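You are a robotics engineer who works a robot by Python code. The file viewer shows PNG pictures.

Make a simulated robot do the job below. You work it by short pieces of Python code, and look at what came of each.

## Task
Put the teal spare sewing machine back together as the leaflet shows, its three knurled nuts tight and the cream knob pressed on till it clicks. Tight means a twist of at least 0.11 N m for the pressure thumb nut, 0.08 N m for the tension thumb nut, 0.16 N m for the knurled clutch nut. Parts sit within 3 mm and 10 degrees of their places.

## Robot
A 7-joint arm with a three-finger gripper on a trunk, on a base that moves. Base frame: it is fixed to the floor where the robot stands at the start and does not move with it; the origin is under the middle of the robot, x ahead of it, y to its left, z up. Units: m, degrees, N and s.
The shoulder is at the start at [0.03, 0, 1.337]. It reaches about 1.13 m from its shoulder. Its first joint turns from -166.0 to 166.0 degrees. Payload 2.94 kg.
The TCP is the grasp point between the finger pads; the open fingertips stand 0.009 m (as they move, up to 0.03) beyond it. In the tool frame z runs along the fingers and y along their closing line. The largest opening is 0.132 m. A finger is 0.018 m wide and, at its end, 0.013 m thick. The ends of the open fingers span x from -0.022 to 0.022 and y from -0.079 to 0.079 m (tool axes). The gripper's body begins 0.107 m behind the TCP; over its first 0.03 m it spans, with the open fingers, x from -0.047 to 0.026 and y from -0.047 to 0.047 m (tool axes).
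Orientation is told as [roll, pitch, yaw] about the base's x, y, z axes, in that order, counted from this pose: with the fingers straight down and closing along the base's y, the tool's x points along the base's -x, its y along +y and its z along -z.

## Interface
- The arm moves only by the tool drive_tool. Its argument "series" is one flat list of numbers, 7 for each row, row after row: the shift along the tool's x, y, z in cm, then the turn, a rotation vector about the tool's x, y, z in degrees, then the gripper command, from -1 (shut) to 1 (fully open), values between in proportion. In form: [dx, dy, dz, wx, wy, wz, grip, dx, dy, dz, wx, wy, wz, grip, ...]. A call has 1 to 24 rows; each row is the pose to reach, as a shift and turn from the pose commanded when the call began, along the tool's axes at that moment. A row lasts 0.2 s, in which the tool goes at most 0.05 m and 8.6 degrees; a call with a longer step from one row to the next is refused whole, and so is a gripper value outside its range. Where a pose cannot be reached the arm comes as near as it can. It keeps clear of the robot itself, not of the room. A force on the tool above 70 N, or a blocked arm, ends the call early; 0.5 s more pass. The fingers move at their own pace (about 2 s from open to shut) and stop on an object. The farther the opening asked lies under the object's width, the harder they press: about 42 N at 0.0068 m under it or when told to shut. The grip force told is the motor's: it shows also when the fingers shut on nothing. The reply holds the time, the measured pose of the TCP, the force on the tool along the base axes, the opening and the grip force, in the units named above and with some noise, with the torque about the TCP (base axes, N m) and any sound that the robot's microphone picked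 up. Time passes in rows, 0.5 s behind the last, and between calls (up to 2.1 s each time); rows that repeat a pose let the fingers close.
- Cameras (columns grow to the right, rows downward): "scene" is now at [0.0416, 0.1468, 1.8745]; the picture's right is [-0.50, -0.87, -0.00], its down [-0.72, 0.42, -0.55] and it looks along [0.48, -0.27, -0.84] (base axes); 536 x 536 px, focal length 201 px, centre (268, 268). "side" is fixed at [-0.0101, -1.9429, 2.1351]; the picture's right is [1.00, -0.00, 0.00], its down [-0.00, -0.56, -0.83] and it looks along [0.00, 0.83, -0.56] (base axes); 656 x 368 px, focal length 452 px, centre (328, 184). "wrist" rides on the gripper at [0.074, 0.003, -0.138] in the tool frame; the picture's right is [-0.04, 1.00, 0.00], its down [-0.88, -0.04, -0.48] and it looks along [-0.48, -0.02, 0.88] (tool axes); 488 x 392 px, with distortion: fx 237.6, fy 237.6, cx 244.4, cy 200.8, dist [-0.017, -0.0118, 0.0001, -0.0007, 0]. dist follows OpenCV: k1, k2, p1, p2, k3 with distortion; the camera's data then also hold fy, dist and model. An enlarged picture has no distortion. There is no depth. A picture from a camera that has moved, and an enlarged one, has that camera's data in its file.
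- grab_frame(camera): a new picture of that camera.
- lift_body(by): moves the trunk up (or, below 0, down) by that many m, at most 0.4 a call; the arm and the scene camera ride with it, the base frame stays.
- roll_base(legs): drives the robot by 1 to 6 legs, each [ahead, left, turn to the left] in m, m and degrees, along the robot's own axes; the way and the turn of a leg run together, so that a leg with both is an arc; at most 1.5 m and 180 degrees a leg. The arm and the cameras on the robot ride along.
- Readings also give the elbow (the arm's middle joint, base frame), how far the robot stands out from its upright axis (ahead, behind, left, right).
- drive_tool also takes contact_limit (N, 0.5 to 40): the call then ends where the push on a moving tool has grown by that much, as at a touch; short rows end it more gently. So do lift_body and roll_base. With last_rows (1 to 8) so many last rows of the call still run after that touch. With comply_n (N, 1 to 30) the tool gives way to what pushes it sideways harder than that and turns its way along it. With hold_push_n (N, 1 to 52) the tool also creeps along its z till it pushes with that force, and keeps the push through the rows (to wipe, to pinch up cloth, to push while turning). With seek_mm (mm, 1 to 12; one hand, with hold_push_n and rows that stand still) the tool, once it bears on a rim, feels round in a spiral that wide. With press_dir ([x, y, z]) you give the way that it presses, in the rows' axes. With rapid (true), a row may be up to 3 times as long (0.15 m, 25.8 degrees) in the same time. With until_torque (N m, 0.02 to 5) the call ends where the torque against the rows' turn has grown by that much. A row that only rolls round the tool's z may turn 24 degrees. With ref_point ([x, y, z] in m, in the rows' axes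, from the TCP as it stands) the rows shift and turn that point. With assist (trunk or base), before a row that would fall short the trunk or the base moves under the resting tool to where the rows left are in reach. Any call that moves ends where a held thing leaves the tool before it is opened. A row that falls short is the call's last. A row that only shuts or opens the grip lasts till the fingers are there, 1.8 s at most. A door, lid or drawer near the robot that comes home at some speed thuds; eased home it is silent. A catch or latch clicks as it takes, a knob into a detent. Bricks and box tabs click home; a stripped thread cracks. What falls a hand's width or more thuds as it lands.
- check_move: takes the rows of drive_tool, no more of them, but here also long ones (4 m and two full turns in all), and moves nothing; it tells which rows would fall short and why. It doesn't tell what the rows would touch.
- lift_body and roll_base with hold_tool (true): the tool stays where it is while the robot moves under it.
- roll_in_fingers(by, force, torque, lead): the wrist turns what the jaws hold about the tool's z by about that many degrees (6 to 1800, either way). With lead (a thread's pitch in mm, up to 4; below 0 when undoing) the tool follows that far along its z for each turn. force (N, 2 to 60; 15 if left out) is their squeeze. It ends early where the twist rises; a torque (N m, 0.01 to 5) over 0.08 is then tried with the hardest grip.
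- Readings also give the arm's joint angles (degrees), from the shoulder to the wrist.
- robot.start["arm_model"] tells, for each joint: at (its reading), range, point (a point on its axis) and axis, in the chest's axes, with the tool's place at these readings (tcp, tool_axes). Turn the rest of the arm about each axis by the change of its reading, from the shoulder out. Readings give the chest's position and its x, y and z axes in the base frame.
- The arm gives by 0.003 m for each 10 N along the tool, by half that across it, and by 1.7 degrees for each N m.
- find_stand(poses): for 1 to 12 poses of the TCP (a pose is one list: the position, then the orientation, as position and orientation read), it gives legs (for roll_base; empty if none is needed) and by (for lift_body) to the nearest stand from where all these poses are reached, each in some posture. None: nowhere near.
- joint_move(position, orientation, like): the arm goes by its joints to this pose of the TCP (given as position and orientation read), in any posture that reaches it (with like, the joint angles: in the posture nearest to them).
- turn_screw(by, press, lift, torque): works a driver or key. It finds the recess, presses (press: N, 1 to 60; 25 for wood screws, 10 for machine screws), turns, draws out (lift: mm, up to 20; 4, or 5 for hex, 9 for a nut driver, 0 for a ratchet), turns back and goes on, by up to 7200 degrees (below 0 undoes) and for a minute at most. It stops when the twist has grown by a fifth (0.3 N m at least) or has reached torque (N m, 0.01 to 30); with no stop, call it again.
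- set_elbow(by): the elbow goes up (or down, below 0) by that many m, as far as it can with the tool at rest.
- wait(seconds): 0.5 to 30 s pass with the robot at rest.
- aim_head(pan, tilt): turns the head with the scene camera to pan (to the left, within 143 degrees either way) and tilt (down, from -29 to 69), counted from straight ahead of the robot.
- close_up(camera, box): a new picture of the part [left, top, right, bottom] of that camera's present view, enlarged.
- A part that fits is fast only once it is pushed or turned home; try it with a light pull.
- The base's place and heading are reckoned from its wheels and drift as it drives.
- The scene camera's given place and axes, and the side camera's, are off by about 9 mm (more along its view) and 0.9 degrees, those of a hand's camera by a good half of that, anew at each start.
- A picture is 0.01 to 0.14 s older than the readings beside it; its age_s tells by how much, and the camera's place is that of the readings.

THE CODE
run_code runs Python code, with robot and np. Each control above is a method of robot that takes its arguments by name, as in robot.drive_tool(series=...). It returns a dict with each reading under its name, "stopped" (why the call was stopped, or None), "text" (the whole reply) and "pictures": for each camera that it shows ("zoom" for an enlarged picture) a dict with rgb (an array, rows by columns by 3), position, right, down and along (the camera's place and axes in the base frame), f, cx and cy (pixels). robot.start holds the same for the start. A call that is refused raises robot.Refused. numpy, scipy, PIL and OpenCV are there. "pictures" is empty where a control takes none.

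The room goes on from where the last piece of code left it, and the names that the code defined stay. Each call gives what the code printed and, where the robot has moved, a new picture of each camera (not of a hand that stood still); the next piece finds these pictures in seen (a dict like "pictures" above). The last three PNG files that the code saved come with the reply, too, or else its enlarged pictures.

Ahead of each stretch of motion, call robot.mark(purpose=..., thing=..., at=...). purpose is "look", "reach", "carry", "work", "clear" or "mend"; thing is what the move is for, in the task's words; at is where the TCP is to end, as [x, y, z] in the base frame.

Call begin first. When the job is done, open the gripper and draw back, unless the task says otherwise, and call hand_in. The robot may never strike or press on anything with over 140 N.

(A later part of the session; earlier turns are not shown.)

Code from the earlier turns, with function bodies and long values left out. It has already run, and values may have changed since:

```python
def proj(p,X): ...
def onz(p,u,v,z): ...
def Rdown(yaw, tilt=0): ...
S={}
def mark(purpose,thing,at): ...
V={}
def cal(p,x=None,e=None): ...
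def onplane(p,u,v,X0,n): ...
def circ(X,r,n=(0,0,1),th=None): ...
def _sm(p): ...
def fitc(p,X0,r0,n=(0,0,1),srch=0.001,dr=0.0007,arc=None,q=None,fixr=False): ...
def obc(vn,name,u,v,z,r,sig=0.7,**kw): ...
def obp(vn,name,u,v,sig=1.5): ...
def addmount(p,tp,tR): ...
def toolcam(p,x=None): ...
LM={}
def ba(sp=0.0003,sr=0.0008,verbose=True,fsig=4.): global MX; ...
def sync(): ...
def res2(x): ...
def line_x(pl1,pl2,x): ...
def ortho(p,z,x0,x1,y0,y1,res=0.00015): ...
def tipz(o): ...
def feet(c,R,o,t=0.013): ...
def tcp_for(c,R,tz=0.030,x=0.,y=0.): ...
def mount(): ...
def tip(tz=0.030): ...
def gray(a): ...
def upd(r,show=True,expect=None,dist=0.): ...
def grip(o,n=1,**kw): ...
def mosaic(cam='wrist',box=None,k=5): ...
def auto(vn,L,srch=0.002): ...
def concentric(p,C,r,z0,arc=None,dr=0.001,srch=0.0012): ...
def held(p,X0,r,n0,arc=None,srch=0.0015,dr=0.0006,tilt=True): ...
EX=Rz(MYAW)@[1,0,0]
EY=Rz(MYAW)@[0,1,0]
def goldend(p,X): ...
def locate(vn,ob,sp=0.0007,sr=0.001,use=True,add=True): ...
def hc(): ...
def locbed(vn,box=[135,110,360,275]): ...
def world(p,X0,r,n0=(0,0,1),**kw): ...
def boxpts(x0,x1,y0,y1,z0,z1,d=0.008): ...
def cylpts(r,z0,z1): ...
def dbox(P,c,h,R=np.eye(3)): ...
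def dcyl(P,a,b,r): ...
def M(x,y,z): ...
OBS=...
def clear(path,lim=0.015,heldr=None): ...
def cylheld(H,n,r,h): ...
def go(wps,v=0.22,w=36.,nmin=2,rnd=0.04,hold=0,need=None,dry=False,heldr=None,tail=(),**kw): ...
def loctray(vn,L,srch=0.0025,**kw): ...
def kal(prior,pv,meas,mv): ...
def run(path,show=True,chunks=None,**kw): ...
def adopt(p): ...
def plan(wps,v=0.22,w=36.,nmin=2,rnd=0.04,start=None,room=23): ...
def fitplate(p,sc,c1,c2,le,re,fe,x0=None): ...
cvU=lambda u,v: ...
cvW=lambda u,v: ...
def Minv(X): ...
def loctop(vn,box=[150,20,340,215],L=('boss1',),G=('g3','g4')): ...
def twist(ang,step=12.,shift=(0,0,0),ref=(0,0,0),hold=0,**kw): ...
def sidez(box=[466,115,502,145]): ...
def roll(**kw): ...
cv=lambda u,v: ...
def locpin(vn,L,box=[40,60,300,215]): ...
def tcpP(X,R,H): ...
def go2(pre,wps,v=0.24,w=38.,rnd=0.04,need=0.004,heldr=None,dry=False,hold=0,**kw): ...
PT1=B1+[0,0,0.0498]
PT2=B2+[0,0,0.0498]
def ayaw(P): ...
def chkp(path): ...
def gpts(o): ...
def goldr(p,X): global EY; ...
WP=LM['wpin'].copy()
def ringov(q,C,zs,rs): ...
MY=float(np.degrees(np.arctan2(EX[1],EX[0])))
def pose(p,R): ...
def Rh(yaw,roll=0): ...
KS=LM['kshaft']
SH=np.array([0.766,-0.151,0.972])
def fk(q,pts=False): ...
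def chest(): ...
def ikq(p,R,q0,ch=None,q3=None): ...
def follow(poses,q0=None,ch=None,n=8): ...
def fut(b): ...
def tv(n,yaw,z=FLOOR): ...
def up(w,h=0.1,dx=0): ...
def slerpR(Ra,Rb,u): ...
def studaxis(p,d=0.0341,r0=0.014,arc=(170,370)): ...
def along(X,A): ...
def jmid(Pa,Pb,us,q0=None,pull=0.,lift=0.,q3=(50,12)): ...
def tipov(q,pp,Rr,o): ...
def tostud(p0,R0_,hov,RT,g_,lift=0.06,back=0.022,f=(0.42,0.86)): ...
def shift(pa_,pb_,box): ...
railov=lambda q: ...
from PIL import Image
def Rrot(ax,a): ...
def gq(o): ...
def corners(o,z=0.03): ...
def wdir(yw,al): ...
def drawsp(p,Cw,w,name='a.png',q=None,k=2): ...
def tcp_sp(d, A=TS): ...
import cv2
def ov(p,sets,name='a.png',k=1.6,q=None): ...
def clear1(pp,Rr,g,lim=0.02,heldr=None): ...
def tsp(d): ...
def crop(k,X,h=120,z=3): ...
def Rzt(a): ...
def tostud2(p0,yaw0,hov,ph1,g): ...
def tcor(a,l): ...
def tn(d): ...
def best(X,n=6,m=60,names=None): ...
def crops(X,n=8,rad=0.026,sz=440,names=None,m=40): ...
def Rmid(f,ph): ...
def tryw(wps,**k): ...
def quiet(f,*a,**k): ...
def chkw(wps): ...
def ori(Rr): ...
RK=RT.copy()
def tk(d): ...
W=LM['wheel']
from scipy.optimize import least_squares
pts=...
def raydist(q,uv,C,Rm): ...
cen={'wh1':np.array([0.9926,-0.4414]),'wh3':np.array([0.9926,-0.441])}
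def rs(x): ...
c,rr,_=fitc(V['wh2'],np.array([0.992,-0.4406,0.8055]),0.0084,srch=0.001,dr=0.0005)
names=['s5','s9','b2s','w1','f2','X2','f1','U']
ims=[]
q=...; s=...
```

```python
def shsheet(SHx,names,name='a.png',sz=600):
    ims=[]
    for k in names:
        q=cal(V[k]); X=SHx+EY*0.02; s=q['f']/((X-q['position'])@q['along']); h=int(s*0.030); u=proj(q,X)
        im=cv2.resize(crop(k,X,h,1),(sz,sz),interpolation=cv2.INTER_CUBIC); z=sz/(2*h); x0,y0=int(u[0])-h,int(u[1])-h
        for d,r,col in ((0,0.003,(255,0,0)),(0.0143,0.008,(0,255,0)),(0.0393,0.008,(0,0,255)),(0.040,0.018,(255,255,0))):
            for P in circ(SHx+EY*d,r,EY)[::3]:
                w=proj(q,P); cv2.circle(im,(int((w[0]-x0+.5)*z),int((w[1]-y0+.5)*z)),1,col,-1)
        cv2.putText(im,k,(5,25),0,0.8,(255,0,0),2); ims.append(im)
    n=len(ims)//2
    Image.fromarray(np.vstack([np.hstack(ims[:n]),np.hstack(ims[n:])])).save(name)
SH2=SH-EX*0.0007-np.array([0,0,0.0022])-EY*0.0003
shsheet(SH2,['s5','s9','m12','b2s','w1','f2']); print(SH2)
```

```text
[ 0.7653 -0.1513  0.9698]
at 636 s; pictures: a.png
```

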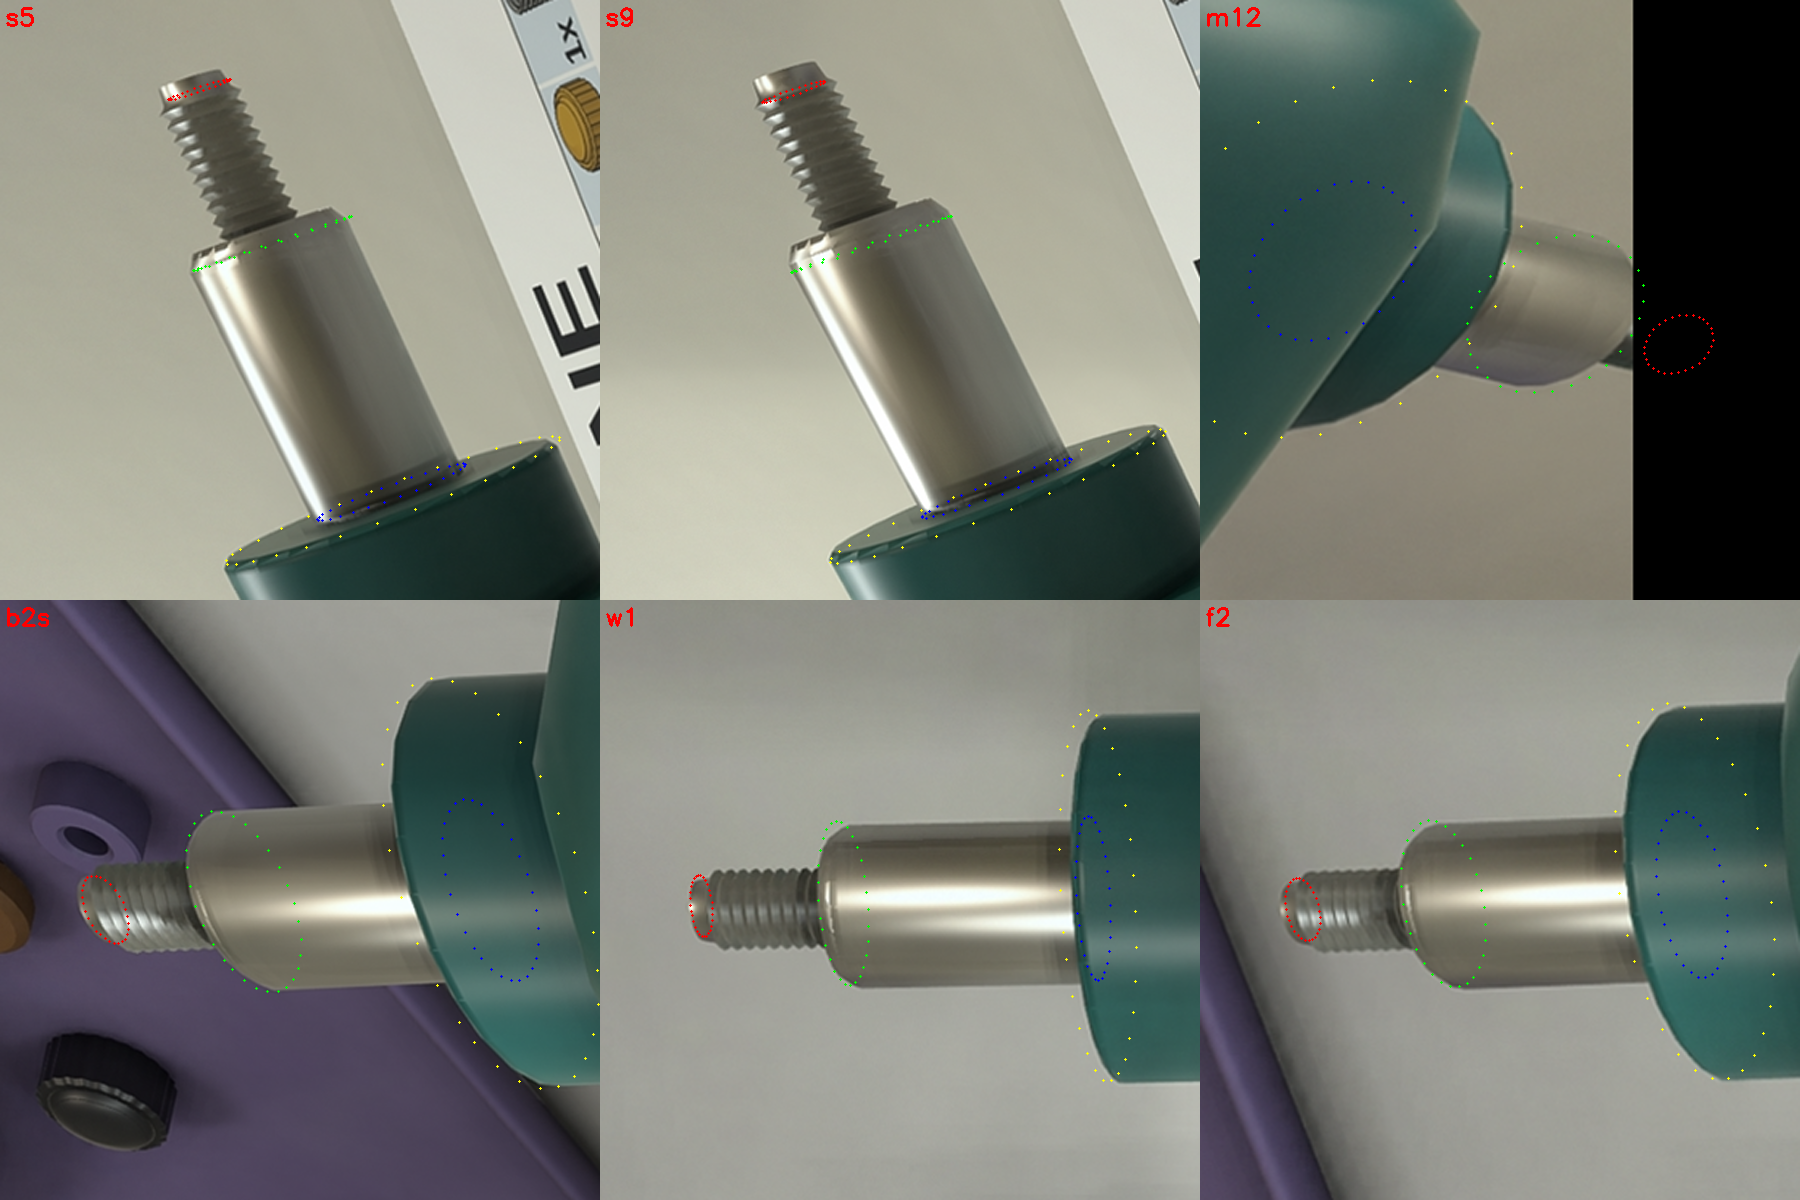

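```python
SH0=SH.copy(); SH=SH2.copy()
OBS['shaft']=lambda P: np.minimum(dcyl(P,SH-EY*0.001,SH+EY*0.013,0.004),dcyl(P,SH+EY*0.013,SH+EY*0.04,0.008))
OBS['mknob']=lambda P: dcyl(P,KS-EX*0.0075,KS+EX*0.009,0.015)
S['c']=S['p']-EX*0.002+np.array([0,0.0004,-0.0004]); S['R']=RK.copy()
mark('clear','cream knob',S['c']-EX*0.04)
r_=grip(gq(0.041),1)
S['c']=S['p'].copy(); g0=S['g']
V['k10']=mosaic('wrist',[190,120,310,220],5)
Image.fromarray(V['k10']['rgb']).resize((1200,1000),Image.LANCZOS).save('a.png')
Wc=np.array([0.9924,-0.4409,0.8025]); Rw=Rdown(-54.6,0)
ytool=0.5*(0.0647-0.0226)
hovw=Wc+Rw[:,1]*ytool; hovw[2]=0.846
c0=S['c'].copy(); R_=S['R'].copy()
wps=[(c0-EX*0.05,R_,g0),(np.array([0.632,-0.11,0.90]),Rmid(0.85,5),g0),(np.array([0.675,-0.21,0.93]),Rmid(0.42,30),0.06),(hovw+np.array([-0.03,0.02,0.04]),Rw,0.100),(hovw,Rw,0.100)]
path=go(wps,v=0.24,w=36,dry=True,need=0.002,rnd=0.025)
print([(round((x[0]-c0)@EX*1000),round((x[0]-c0)@EY*1000)) for x in path[:8]])
print(chkp(path))
```

```text
t 637.7 p [0.687, -0.0675, 0.8851] o [-90.0, -15.0, 93.7] F [-0.5, -0.1, 0.9] T [-0.02, 0.0, 0.01] open 0.041 gf 0.0 stop None ['mean force: [-0.4, -0.4, -0.42]']
clearance {'pillar': (0.0103, 0), 'kdial': (0.0093, 0), 'wheel': (0.0132, 33), 'mknob': (0.0047, 0)} rows 34
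[(-7, 0), (-29, 0), (-51, -5), (-54, -18), (-56, -32), (-56, -44), (-52, -55), (-48, -66)]
every row is in reach
True
at 638 s; pictures: scene, wrist, side, a.png
```

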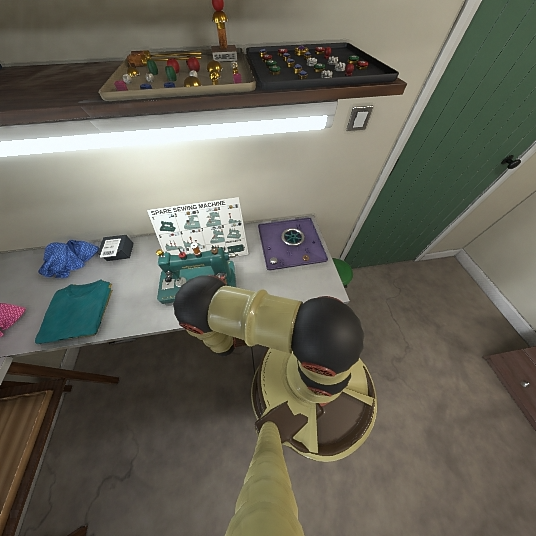

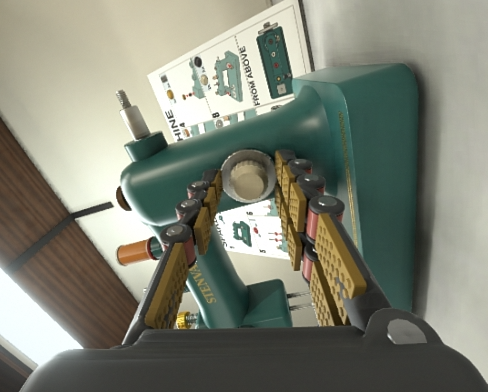

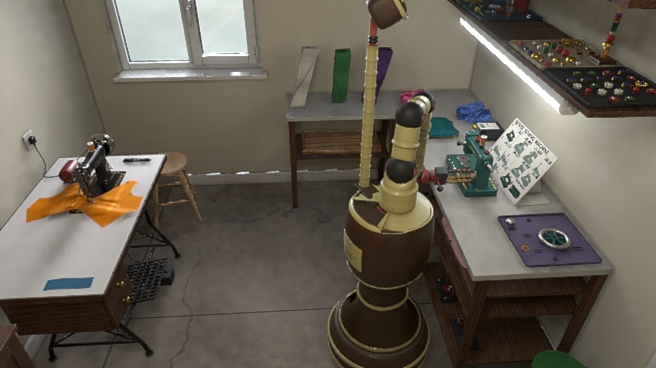

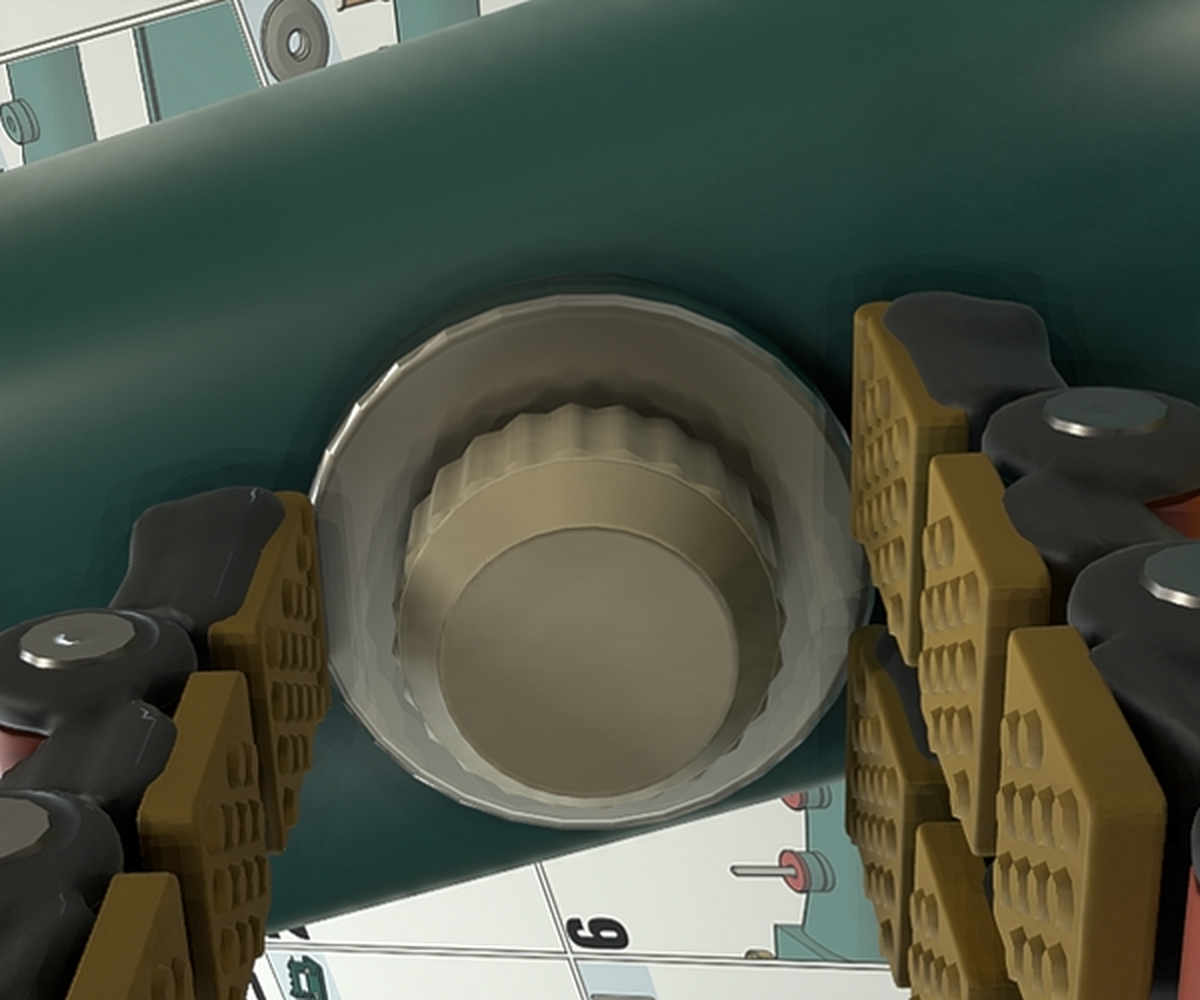

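```python
mark('reach','handwheel',hovw)
r_=go(wps,v=0.24,w=36,need=0.002,rnd=0.025)
V['wh4']=mosaic('wrist',[110,60,390,270],5)
p=V['wh4']; t=toolcam(p); o=S['open']
def tipc(o,z): return np.array([(x,s*o/2,z) for x0,x1,s in ((-0.009,0.009,-1),(0.004,0.022,1),(-0.022,-0.004,1)) for x in (x0,x1)])
c,rr,_=fitc(p,np.r_[Wc[:2],0.8067],0.016,srch=0.003,dr=0.0005); print(c,rr,o)
ov(p,[tipc(o,0.0215),tipc(o,0.026),tipc(o,0.017)],q=t,k=1)
```

```text
clearance {'pillar': (0.0103, 0), 'kdial': (0.0093, 0), 'wheel': (0.0132, 33), 'mknob': (0.0047, 0)} rows 34
t 641.3 p [0.6676, -0.1966, 0.9241] o [-24.5, -39.6, 15.1] F [0.1, 0.6, -0.4] T [0.0, -0.01, 0.01] open 0.06 gf 0.0 stop None []
t 645.9 p [1.0056, -0.4298, 0.8463] o [0.1, 0.2, -54.7] F [-0.5, 0.5, 0.1] T [-0.02, -0.01, 0.02] open 0.1 gf 0.1 stop None []
   meas err mm [-3.6 -1.1  0.1] q [29.4 42.9 18.9 68.6  0.3 49.3 50.3] elbow [0.659, -0.4053, 1.3529]
[ 0.9913 -0.4416  0.8067] 0.015979833333333332 0.1
at 646 s; pictures: scene, wrist, side, a.png
```

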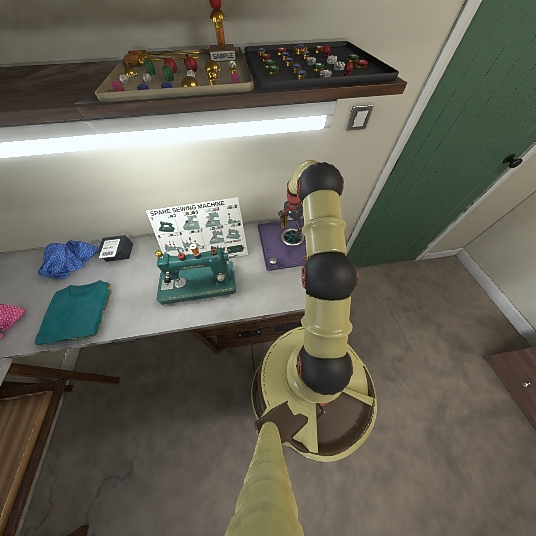

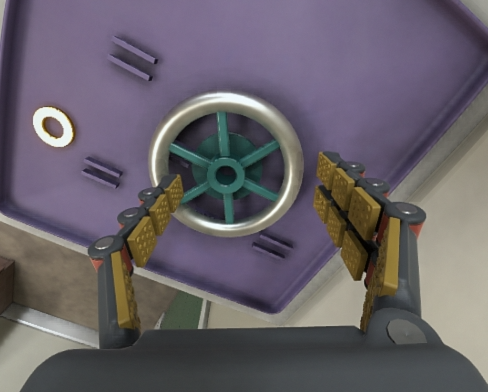

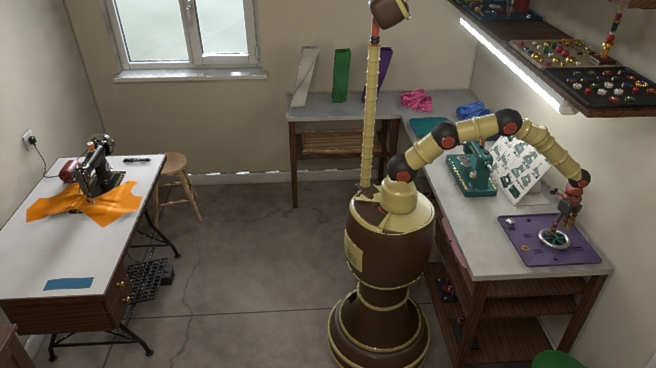

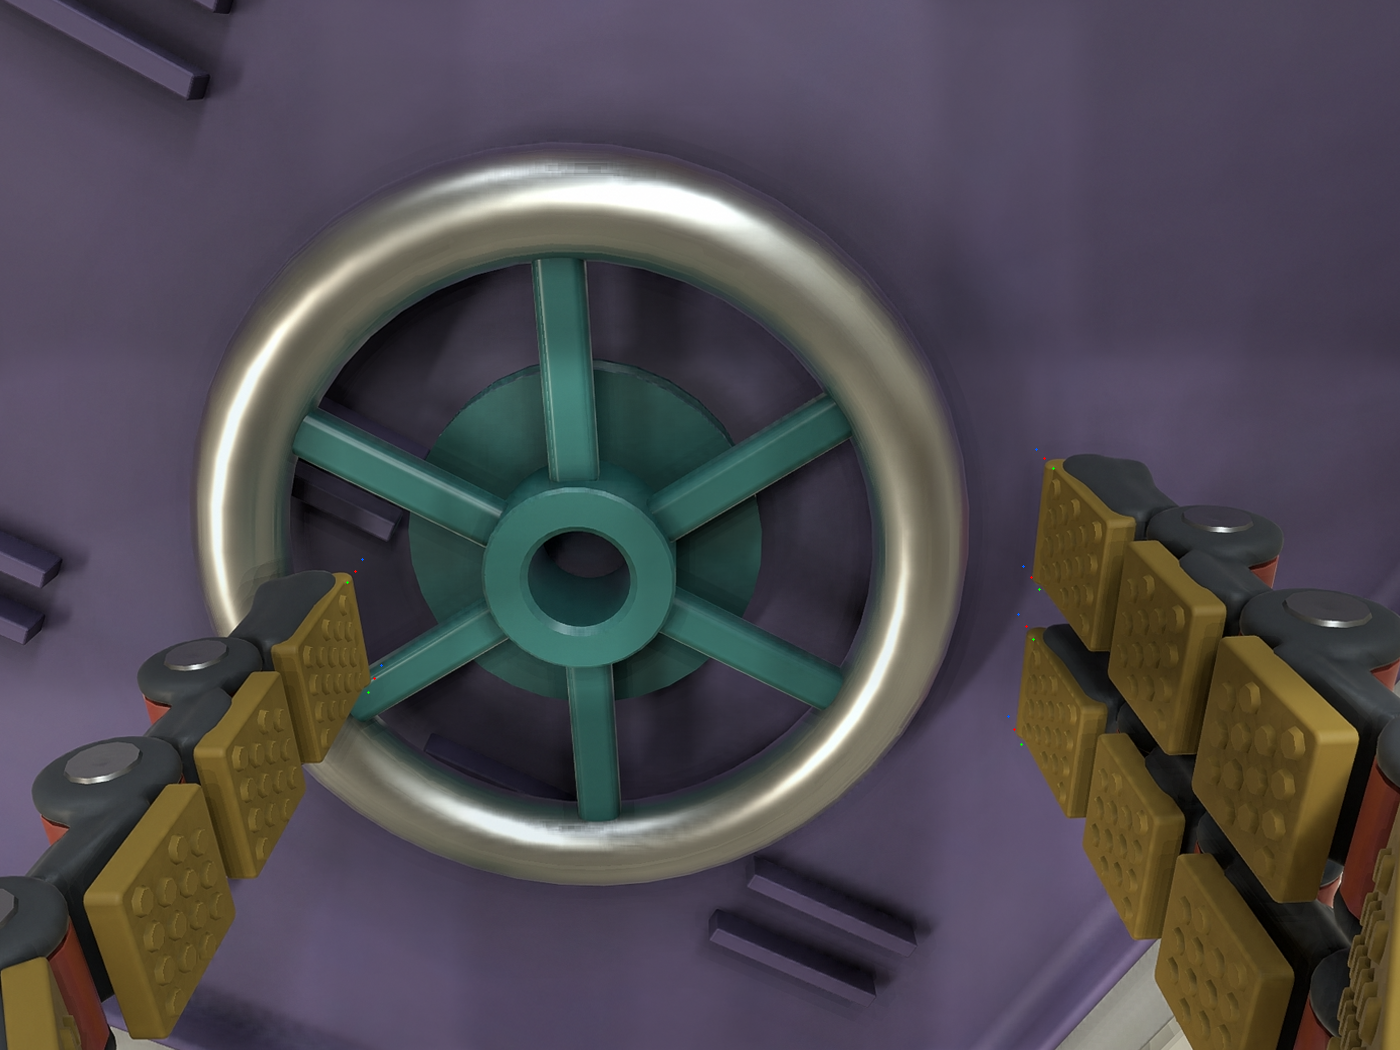

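```python
q=cal(p)
angs=[]
for uv,n in (((560,265),0),((838,415),1),((832,693),2),((600,815),3),((305,435),5)):
    X=onz(q,*uv,0.8045); d=X[:2]-c[:2]; angs.append((np.degrees(np.arctan2(d[1],d[0]))+30)%60-30)
print(np.round(angs,1),'spoke w',np.linalg.norm(onz(q,540,370,0.8025)-onz(q,592,370,0.8025)))
for uv in ((192,520),(967,520),(570,143),(590,885)):
    print(np.round(raydist(q,uv,np.r_[c[:2],0.8025],0.0575)*1000,2),end=' ')
for uv in ((290,540),(870,540),(620,262),(520,793)):
    print(np.round(raydist(q,uv,np.r_[c[:2],0.8025],0.0575)*1000,2),end=' ')
sa=np.mean(angs); Rw=Rdown(sa-60,0); print(sa)
pgw=np.r_[c[:2],0.8203]+Rw[:,1]*0.0206
OBS.pop('wheel')
mark('reach','handwheel',pgw)
c0=S['c'].copy(); gw=S['g']
path=[(np.r_[c0[:2]*0.4+pgw[:2]*0.6,0.8435],Rw,gw),(np.r_[pgw[:2],0.8385],Rw,gw)]+[(np.r_[pgw[:2],z],Rw,gw) for z in (0.8335,0.829,0.825,0.822,0.8203)]
r_=run(path,contact_limit=4)
V['wh5']=mosaic('wrist',[110,70,390,280],5)
Image.fromarray(V['wh5']['rgb']).save('a.png')
c2,rr,_=fitc(V['wh5'],np.r_[c[:2],0.8067],0.016,srch=0.003,dr=0.0005); print(S['R'].T@(c2-S['p']))
```

```text
[4.  6.  6.  5.3 3.7] spoke w 0.008044373584917263
6.39 6.74 7.56 6.32 8.73 8.98 7.72 9.46 4.987967871020577
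t 647.7 p [1.0078, -0.4284, 0.8212] o [-0.1, 0.3, -55.1] F [0.0, 0.6, 0.1] T [0.01, 0.01, 0.03] open 0.1 gf 0.1 stop None []
   meas err mm [-0.3  0.9 -0.1] q [29.3 45.2 19.4 67.4  0.3 47.8 50.8] elbow [0.6685, -0.4026, 1.3374]
[-0.0012 -0.0211  0.0136]
at 648 s; pictures: scene, wrist, side, a.png
```

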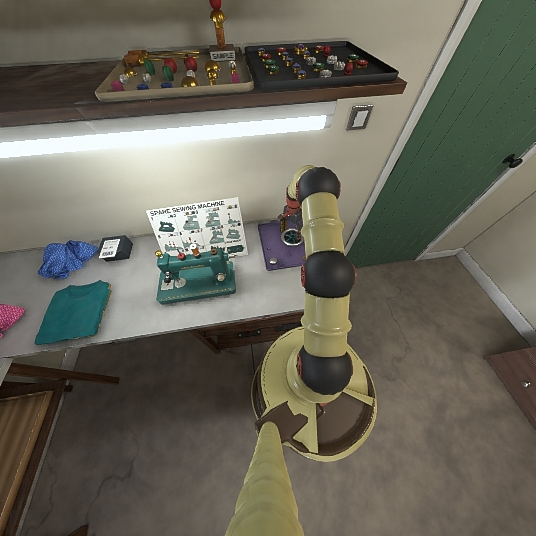

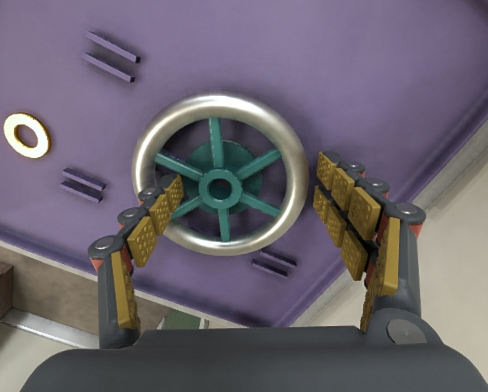

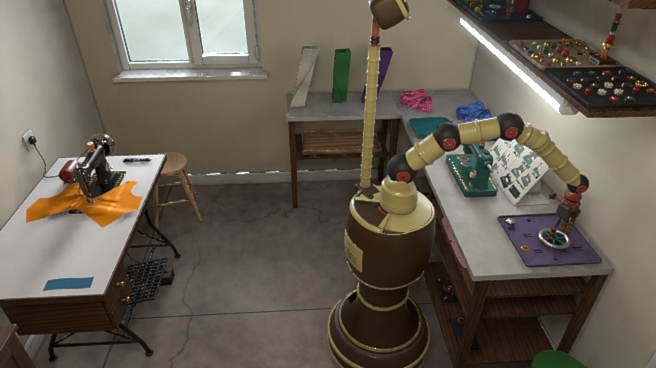

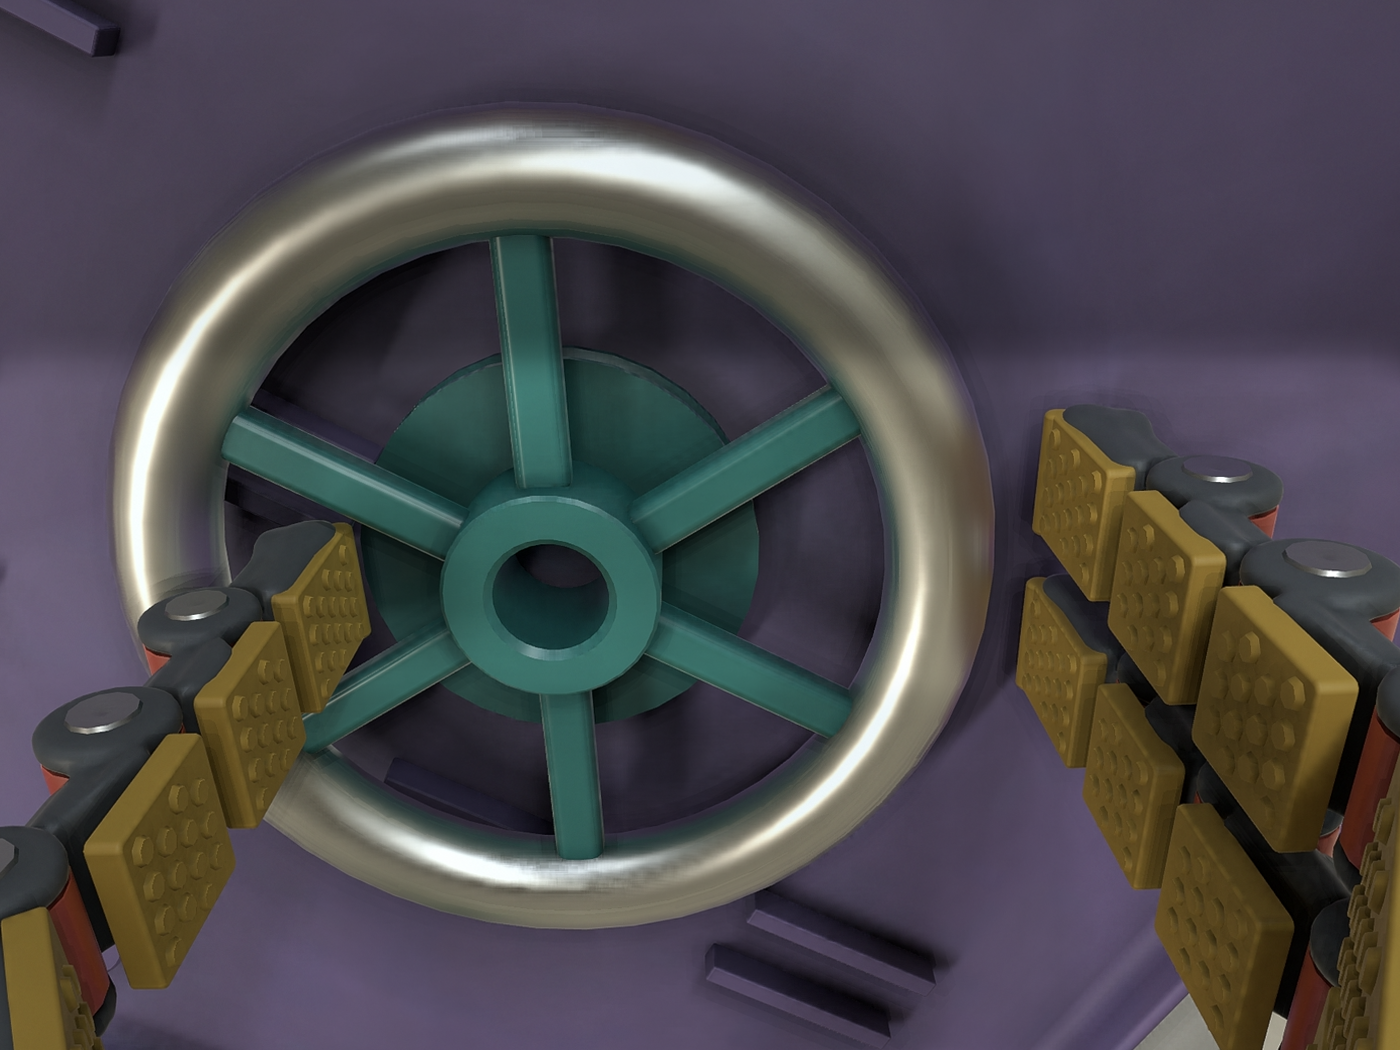

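```python
pg2=S['c']+Rw@np.array([-0.0009,-0.0005,0.0008])
gW=gq(0.079)
r_=run([(pg2,Rw,gw),(pg2,Rw,gW),(pg2,Rw,gW),(pg2,Rw,gW),(pg2,Rw,gW),(pg2,Rw,gW)])
V['wh6']=mosaic('wrist',[110,70,390,280],5)
Image.fromarray(V['wh6']['rgb']).save('a.png')
c3,rr,_=fitc(V['wh6'],np.r_[c[:2],0.8067],0.016,srch=0.003,dr=0.0005); Hw=S['R'].T@(c3-S['p']); print(Hw,rr,S['p'])
```

```text
t 649.8 p [1.0081, -0.4287, 0.8215] o [0.2, 0.0, -55.1] F [-0.6, 0.8, 1.9] T [-0.03, 0.14, 0.03] open 0.0872 gf 34.2 stop None ['mean force: [-0.02, 0.06, 0.81]']
   meas err mm [0.3 1.6 0.5] q [29.4 44.9 19.6 67.7  0.4 47.2 50.7] elbow [0.6672, -0.4046, 1.3372]
[-0.0004 -0.0209  0.013 ] 0.01602016666666667 [ 1.0083 -0.4294  0.8198]
at 650 s; pictures: scene, wrist, side, a.png
```

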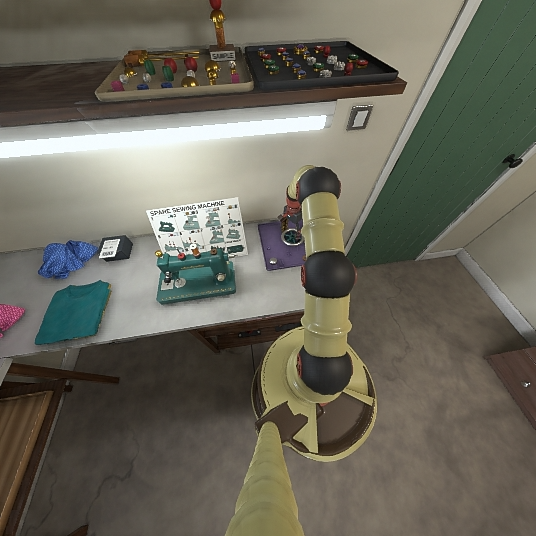

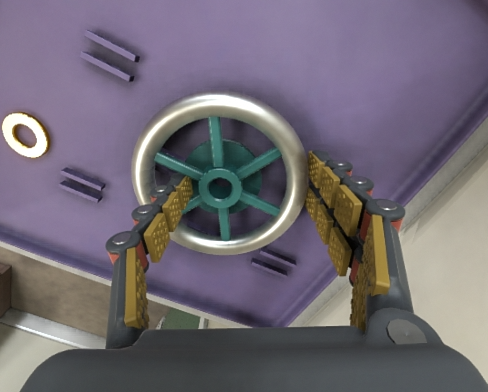

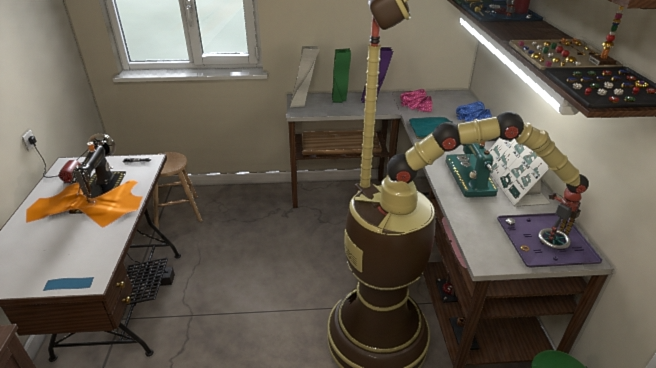

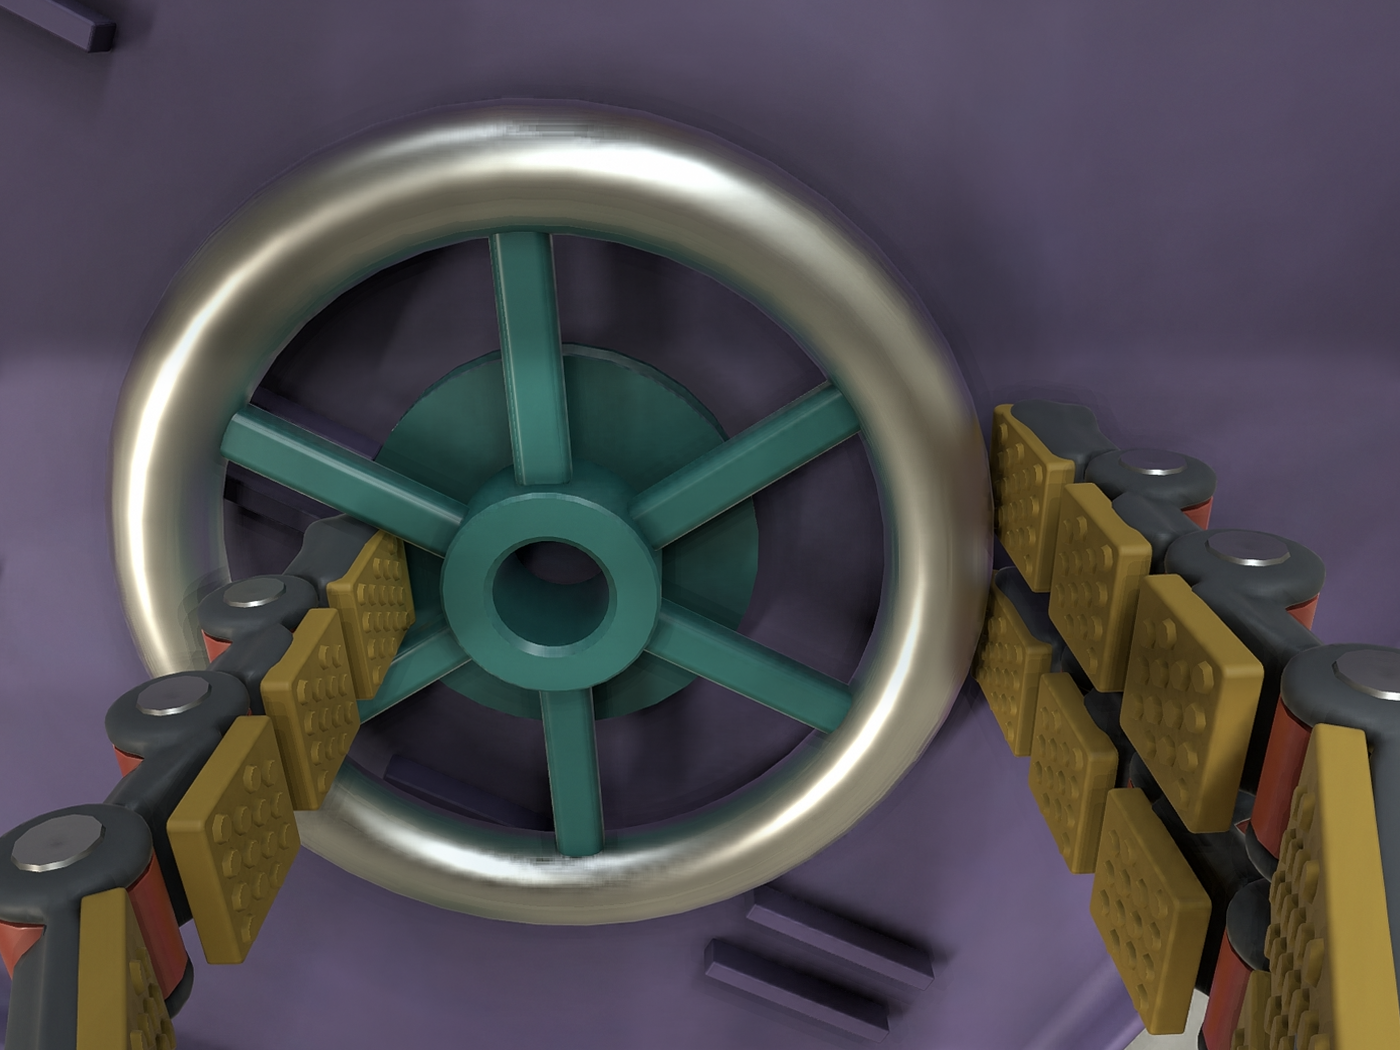

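```python
g_=S['g']
HW=np.vstack([circ(Hw+[0,0,0.0055],0.064)[::3],circ(Hw+[0,0,0.013],0.057)[::3],circ(Hw+[0,0,0.0222],0.03)[::6]])
RS=Rdown(MY-90,-90); print(np.round(RS,2))
Hwf=Hw+np.array([0,0,0.0224])
hov=SH-EY*0.016-RS@Hwf
lift=S['c']+np.array([-0.002,0.001,0.03])
mark('carry','handwheel',hov)
r_=go([(lift,Rw,g_)],v=0.08,hold=2)
V['wh7']=mosaic('wrist',[110,70,390,280],5)
print(shift(V['wh6'],V['wh7'],[450,490,660,690]),shift(V['wh6'],V['wh7'],[490,240,580,480]),shift(V['wh6'],V['wh7'],[130,380,220,560]),shift(V['wh6'],V['wh7'],[480,830,700,910]))
Image.fromarray(V['wh7']['rgb']).save('a.png')
```

```text
[[-0.    1.   -0.07]
 [ 0.    0.07  1.  ]
 [ 1.    0.   -0.  ]]
t 651.3 p [1.0063, -0.4291, 0.8498] o [-0.2, -0.1, -54.8] F [-0.8, 0.5, -5.3] T [0.06, -0.1, 0.01] open 0.0872 gf 33.7 stop None ['mean force: [0.07, -0.22, -4.79]']
   meas err mm [ 0.4 -0.3 -0.2] q [29.3 42.5 18.9 68.7  0.  49.6 50.5] elbow [0.6576, -0.403, 1.3583]
(array([-0.03, -0.01]), np.float32(0.9761734)) (array([0.01, 0.71]), np.float32(0.9817222)) (array([-0.94,  0.98]), np.float32(0.99624234)) (array([ 0.14, -0.06]), np.float32(0.985877))
at 651 s; pictures: scene, wrist, side, a.png
```

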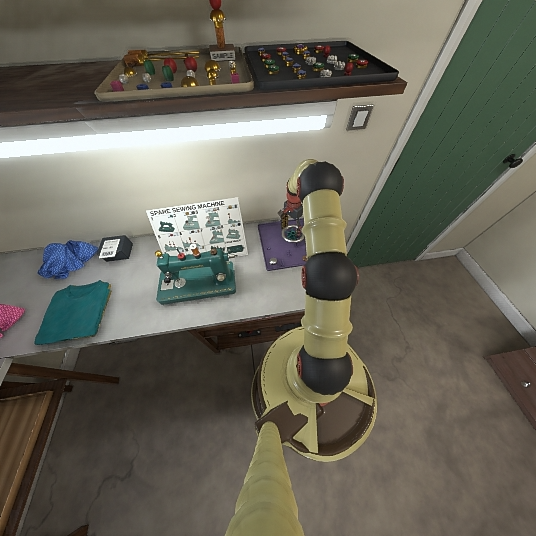

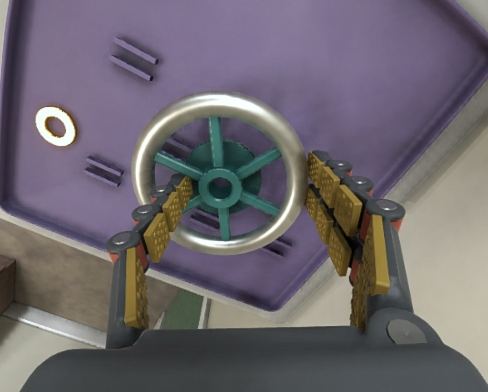

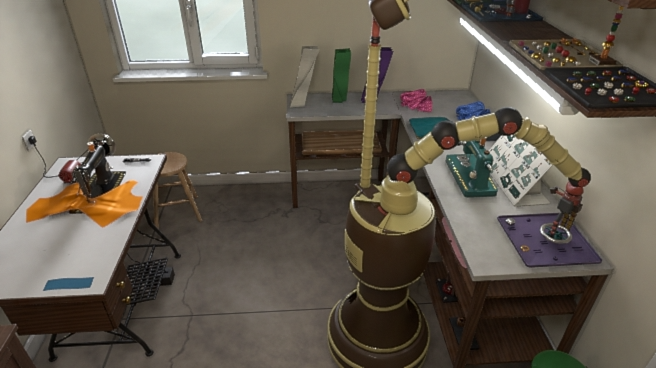

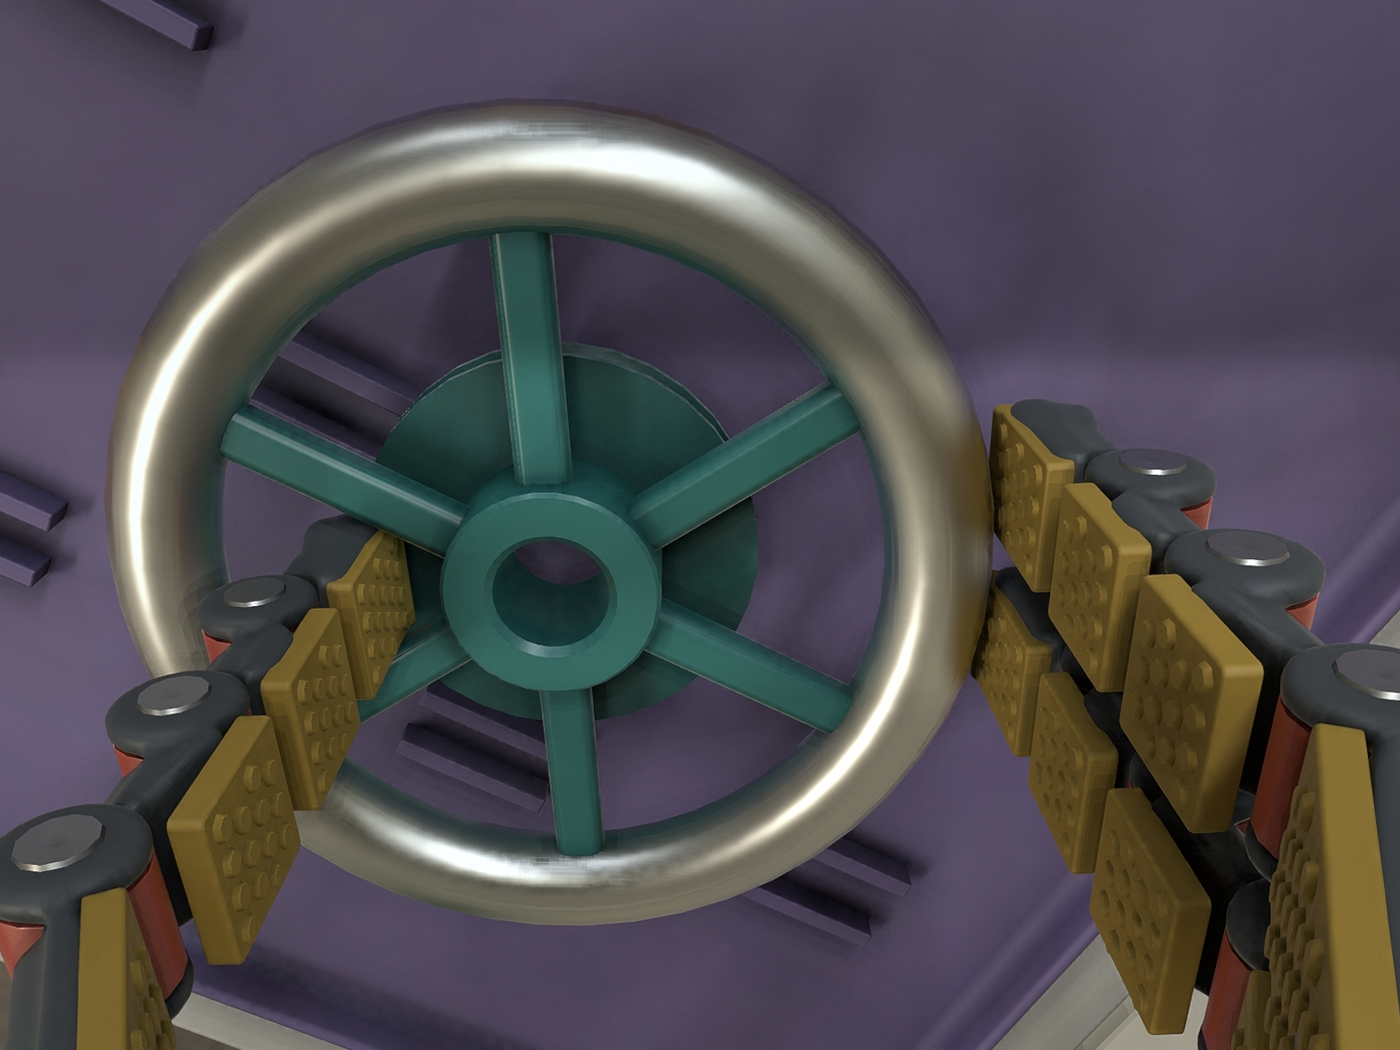

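```python
wps=[(np.array([0.97,-0.415,0.895]),slerpR(Rw,RS,0.12),g_),(np.array([0.80,-0.30,0.962]),slerpR(Rw,RS,0.85),g_),(hov-EY*0.035,RS,g_),(hov,RS,g_)]
follow([(w[0],w[1]) for w in wps])
path=go(wps,v=0.18,w=28,dry=True,need=0.006,heldr=HW)
if chkp(path):
    r_=go(wps,v=0.18,w=28,need=0.006,heldr=HW,hold=2)
V['wh8']=mosaic('wrist',[110,70,390,280],5)
print(shift(V['wh7'],V['wh8'],[450,490,660,690]),shift(V['wh7'],V['wh8'],[500,240,570,480]),shift(V['wh7'],V['wh8'],[550,700,610,860]))
ov(V['wh8'],[circ(SH,0.003,EY)[::4],circ(SH+EY*0.0143,0.008,EY)[::3],circ(SH+EY*0.040,0.018,EY)[::2]],k=1)
```

```text
[ 0.97  -0.415  0.895] [32. 38. 19. 72. 12. 56. 44.] 0.0
[ 0.8   -0.3    0.962] [44. 34. 29. 90. 61. 90. 21.] 0.0
[ 0.792 -0.236  0.97 ] [39. 36. 32. 92. 73. 96. 18.] 0.0
[ 0.79  -0.201  0.97 ] [35. 35. 33. 94. 77. 95. 18.] 0.0
clearance {} rows 24
every row is in reach
clearance {} rows 28
t 654.0 p [0.877, -0.3508, 0.932] o [9.6, 46.9, -64.7] F [0.0, -0.4, -5.1] T [-0.04, -0.12, 0.01] open 0.0872 gf 33.4 stop None []
t 657.5 p [0.7889, -0.2019, 0.9707] o [-117.9, 89.7, 155.9] F [-0.1, -0.1, -5.5] T [-0.05, -0.13, 0.0] open 0.0872 gf 40.7 stop None ['mean force: [-0.03, 0.13, -5.32]']
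   meas err mm [-1.  -0.4  0.4] q [35.3 34.9 32.5 94.3 76.7 94.5 17.7] elbow [0.6363, -0.4435, 1.3506]
Traceback (most recent call last):
  File "code247", line 7, in <module>
    print(shift(V['wh7'],V['wh8'],[450,490,660,690]),shift(V['wh7'],V['wh8'],[500,240,570,480]),shift(V['wh7'],V['wh8'],[550,700,610,860]))
                                                     ~~~~~^^^^^^^^^^^^^^^^^^^^^^^^^^^^^^^^^^^^^
  File "code164", line 9, in shift
    return np.array([i-12+f(m[j,i-1:i+2]),j-12+f(m[j-1:j+2,i])]).round(2),m.max()
                                               ~^^^^^^^^^^^^^^
  File "code164", line 8, in <lambda>
    f=lambda v:(v[0]-v[2])/(2*(v[0]-2*v[1]+v[2]))
                ~^^^
IndexError: index 0 is out of bounds for axis 0 with size 0
at 658 s; pictures: scene, wrist, side, 2456_zoom.png, 2457_zoom.png, 2458_zoom.png
```

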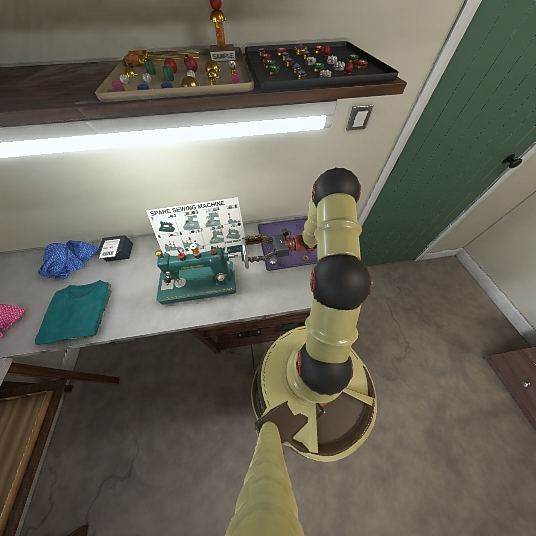

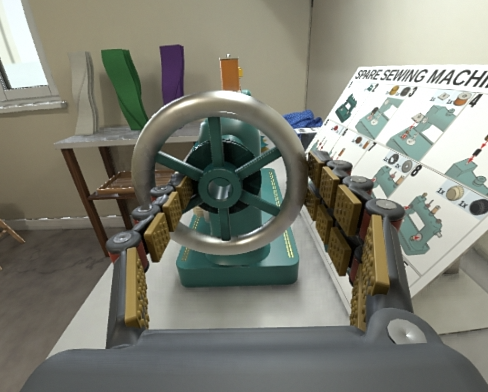

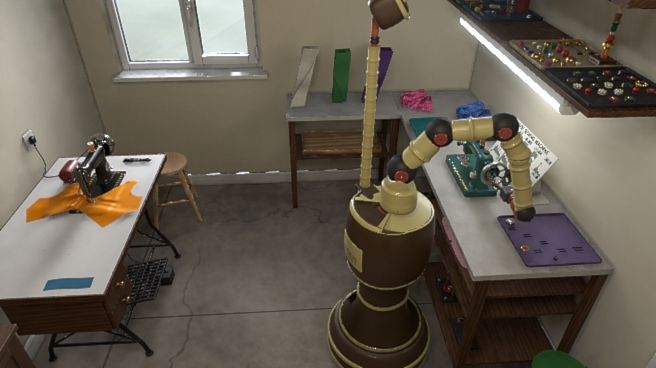

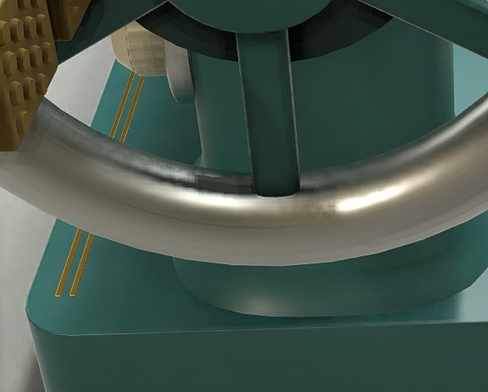

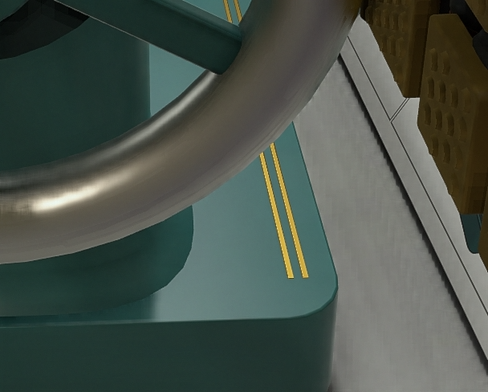

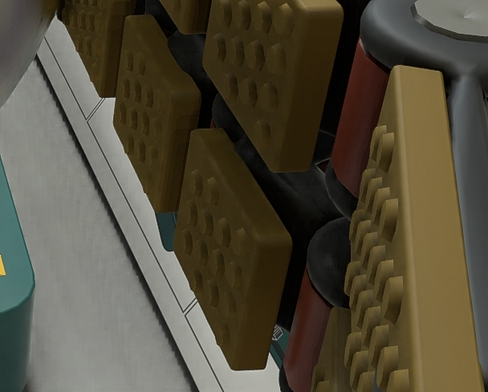

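```python
ov(V['wh8'],[circ(SH,0.003,EY)[::4],circ(SH+EY*0.0143,0.008,EY)[::3],circ(SH+EY*0.040,0.018,EY)[::2]],k=1)
V['wh9']=mosaic('wrist',[170,40,310,150],6)
V['wh10']=mosaic('wrist',[165,200,315,300],6)
print({k:np.round(LM[k],4) for k in LM if k[0]=='g' or k in('pt1','wpin')})
ov(V['wh9'],[PT2,WP,PT1],k=1.3,name='b.png')
ov(V['wh10'],[LM[k] for k in LM if k in('g1r','g2r')],k=1.3,name='c.png')
for k in ('wh7','wh8'):
    t=toolcam(V[k]); print(k,fitc(t,Hw+[0,0,0.0003],0.016,srch=0.002,dr=0.0003,q=t)[:2])
```

```text
{'g1': array([0.6635, 0.2207, 0.8202]), 'g2': array([0.6674, 0.221 , 0.8202]), 'g3': array([0.8111, 0.231 , 0.8203]), 'g4': array([0.8151, 0.2313, 0.8203]), 'wpin': array([ 0.759 , -0.0609,  1.0279]), 'g1r': array([ 0.6862, -0.103 ,  0.8207]), 'g2r': array([ 0.6902, -0.1027,  0.8207]), 'pt1': array([0.7504, 0.0666, 1.0668])}
wh7 (array([-0.0006, -0.021 ,  0.0133]), np.float64(0.016059102564102565))
wh8 (array([-0.0006, -0.021 ,  0.0133]), np.float64(0.01611551282051282))
at 658 s; pictures: a.png, b.png, c.png
```

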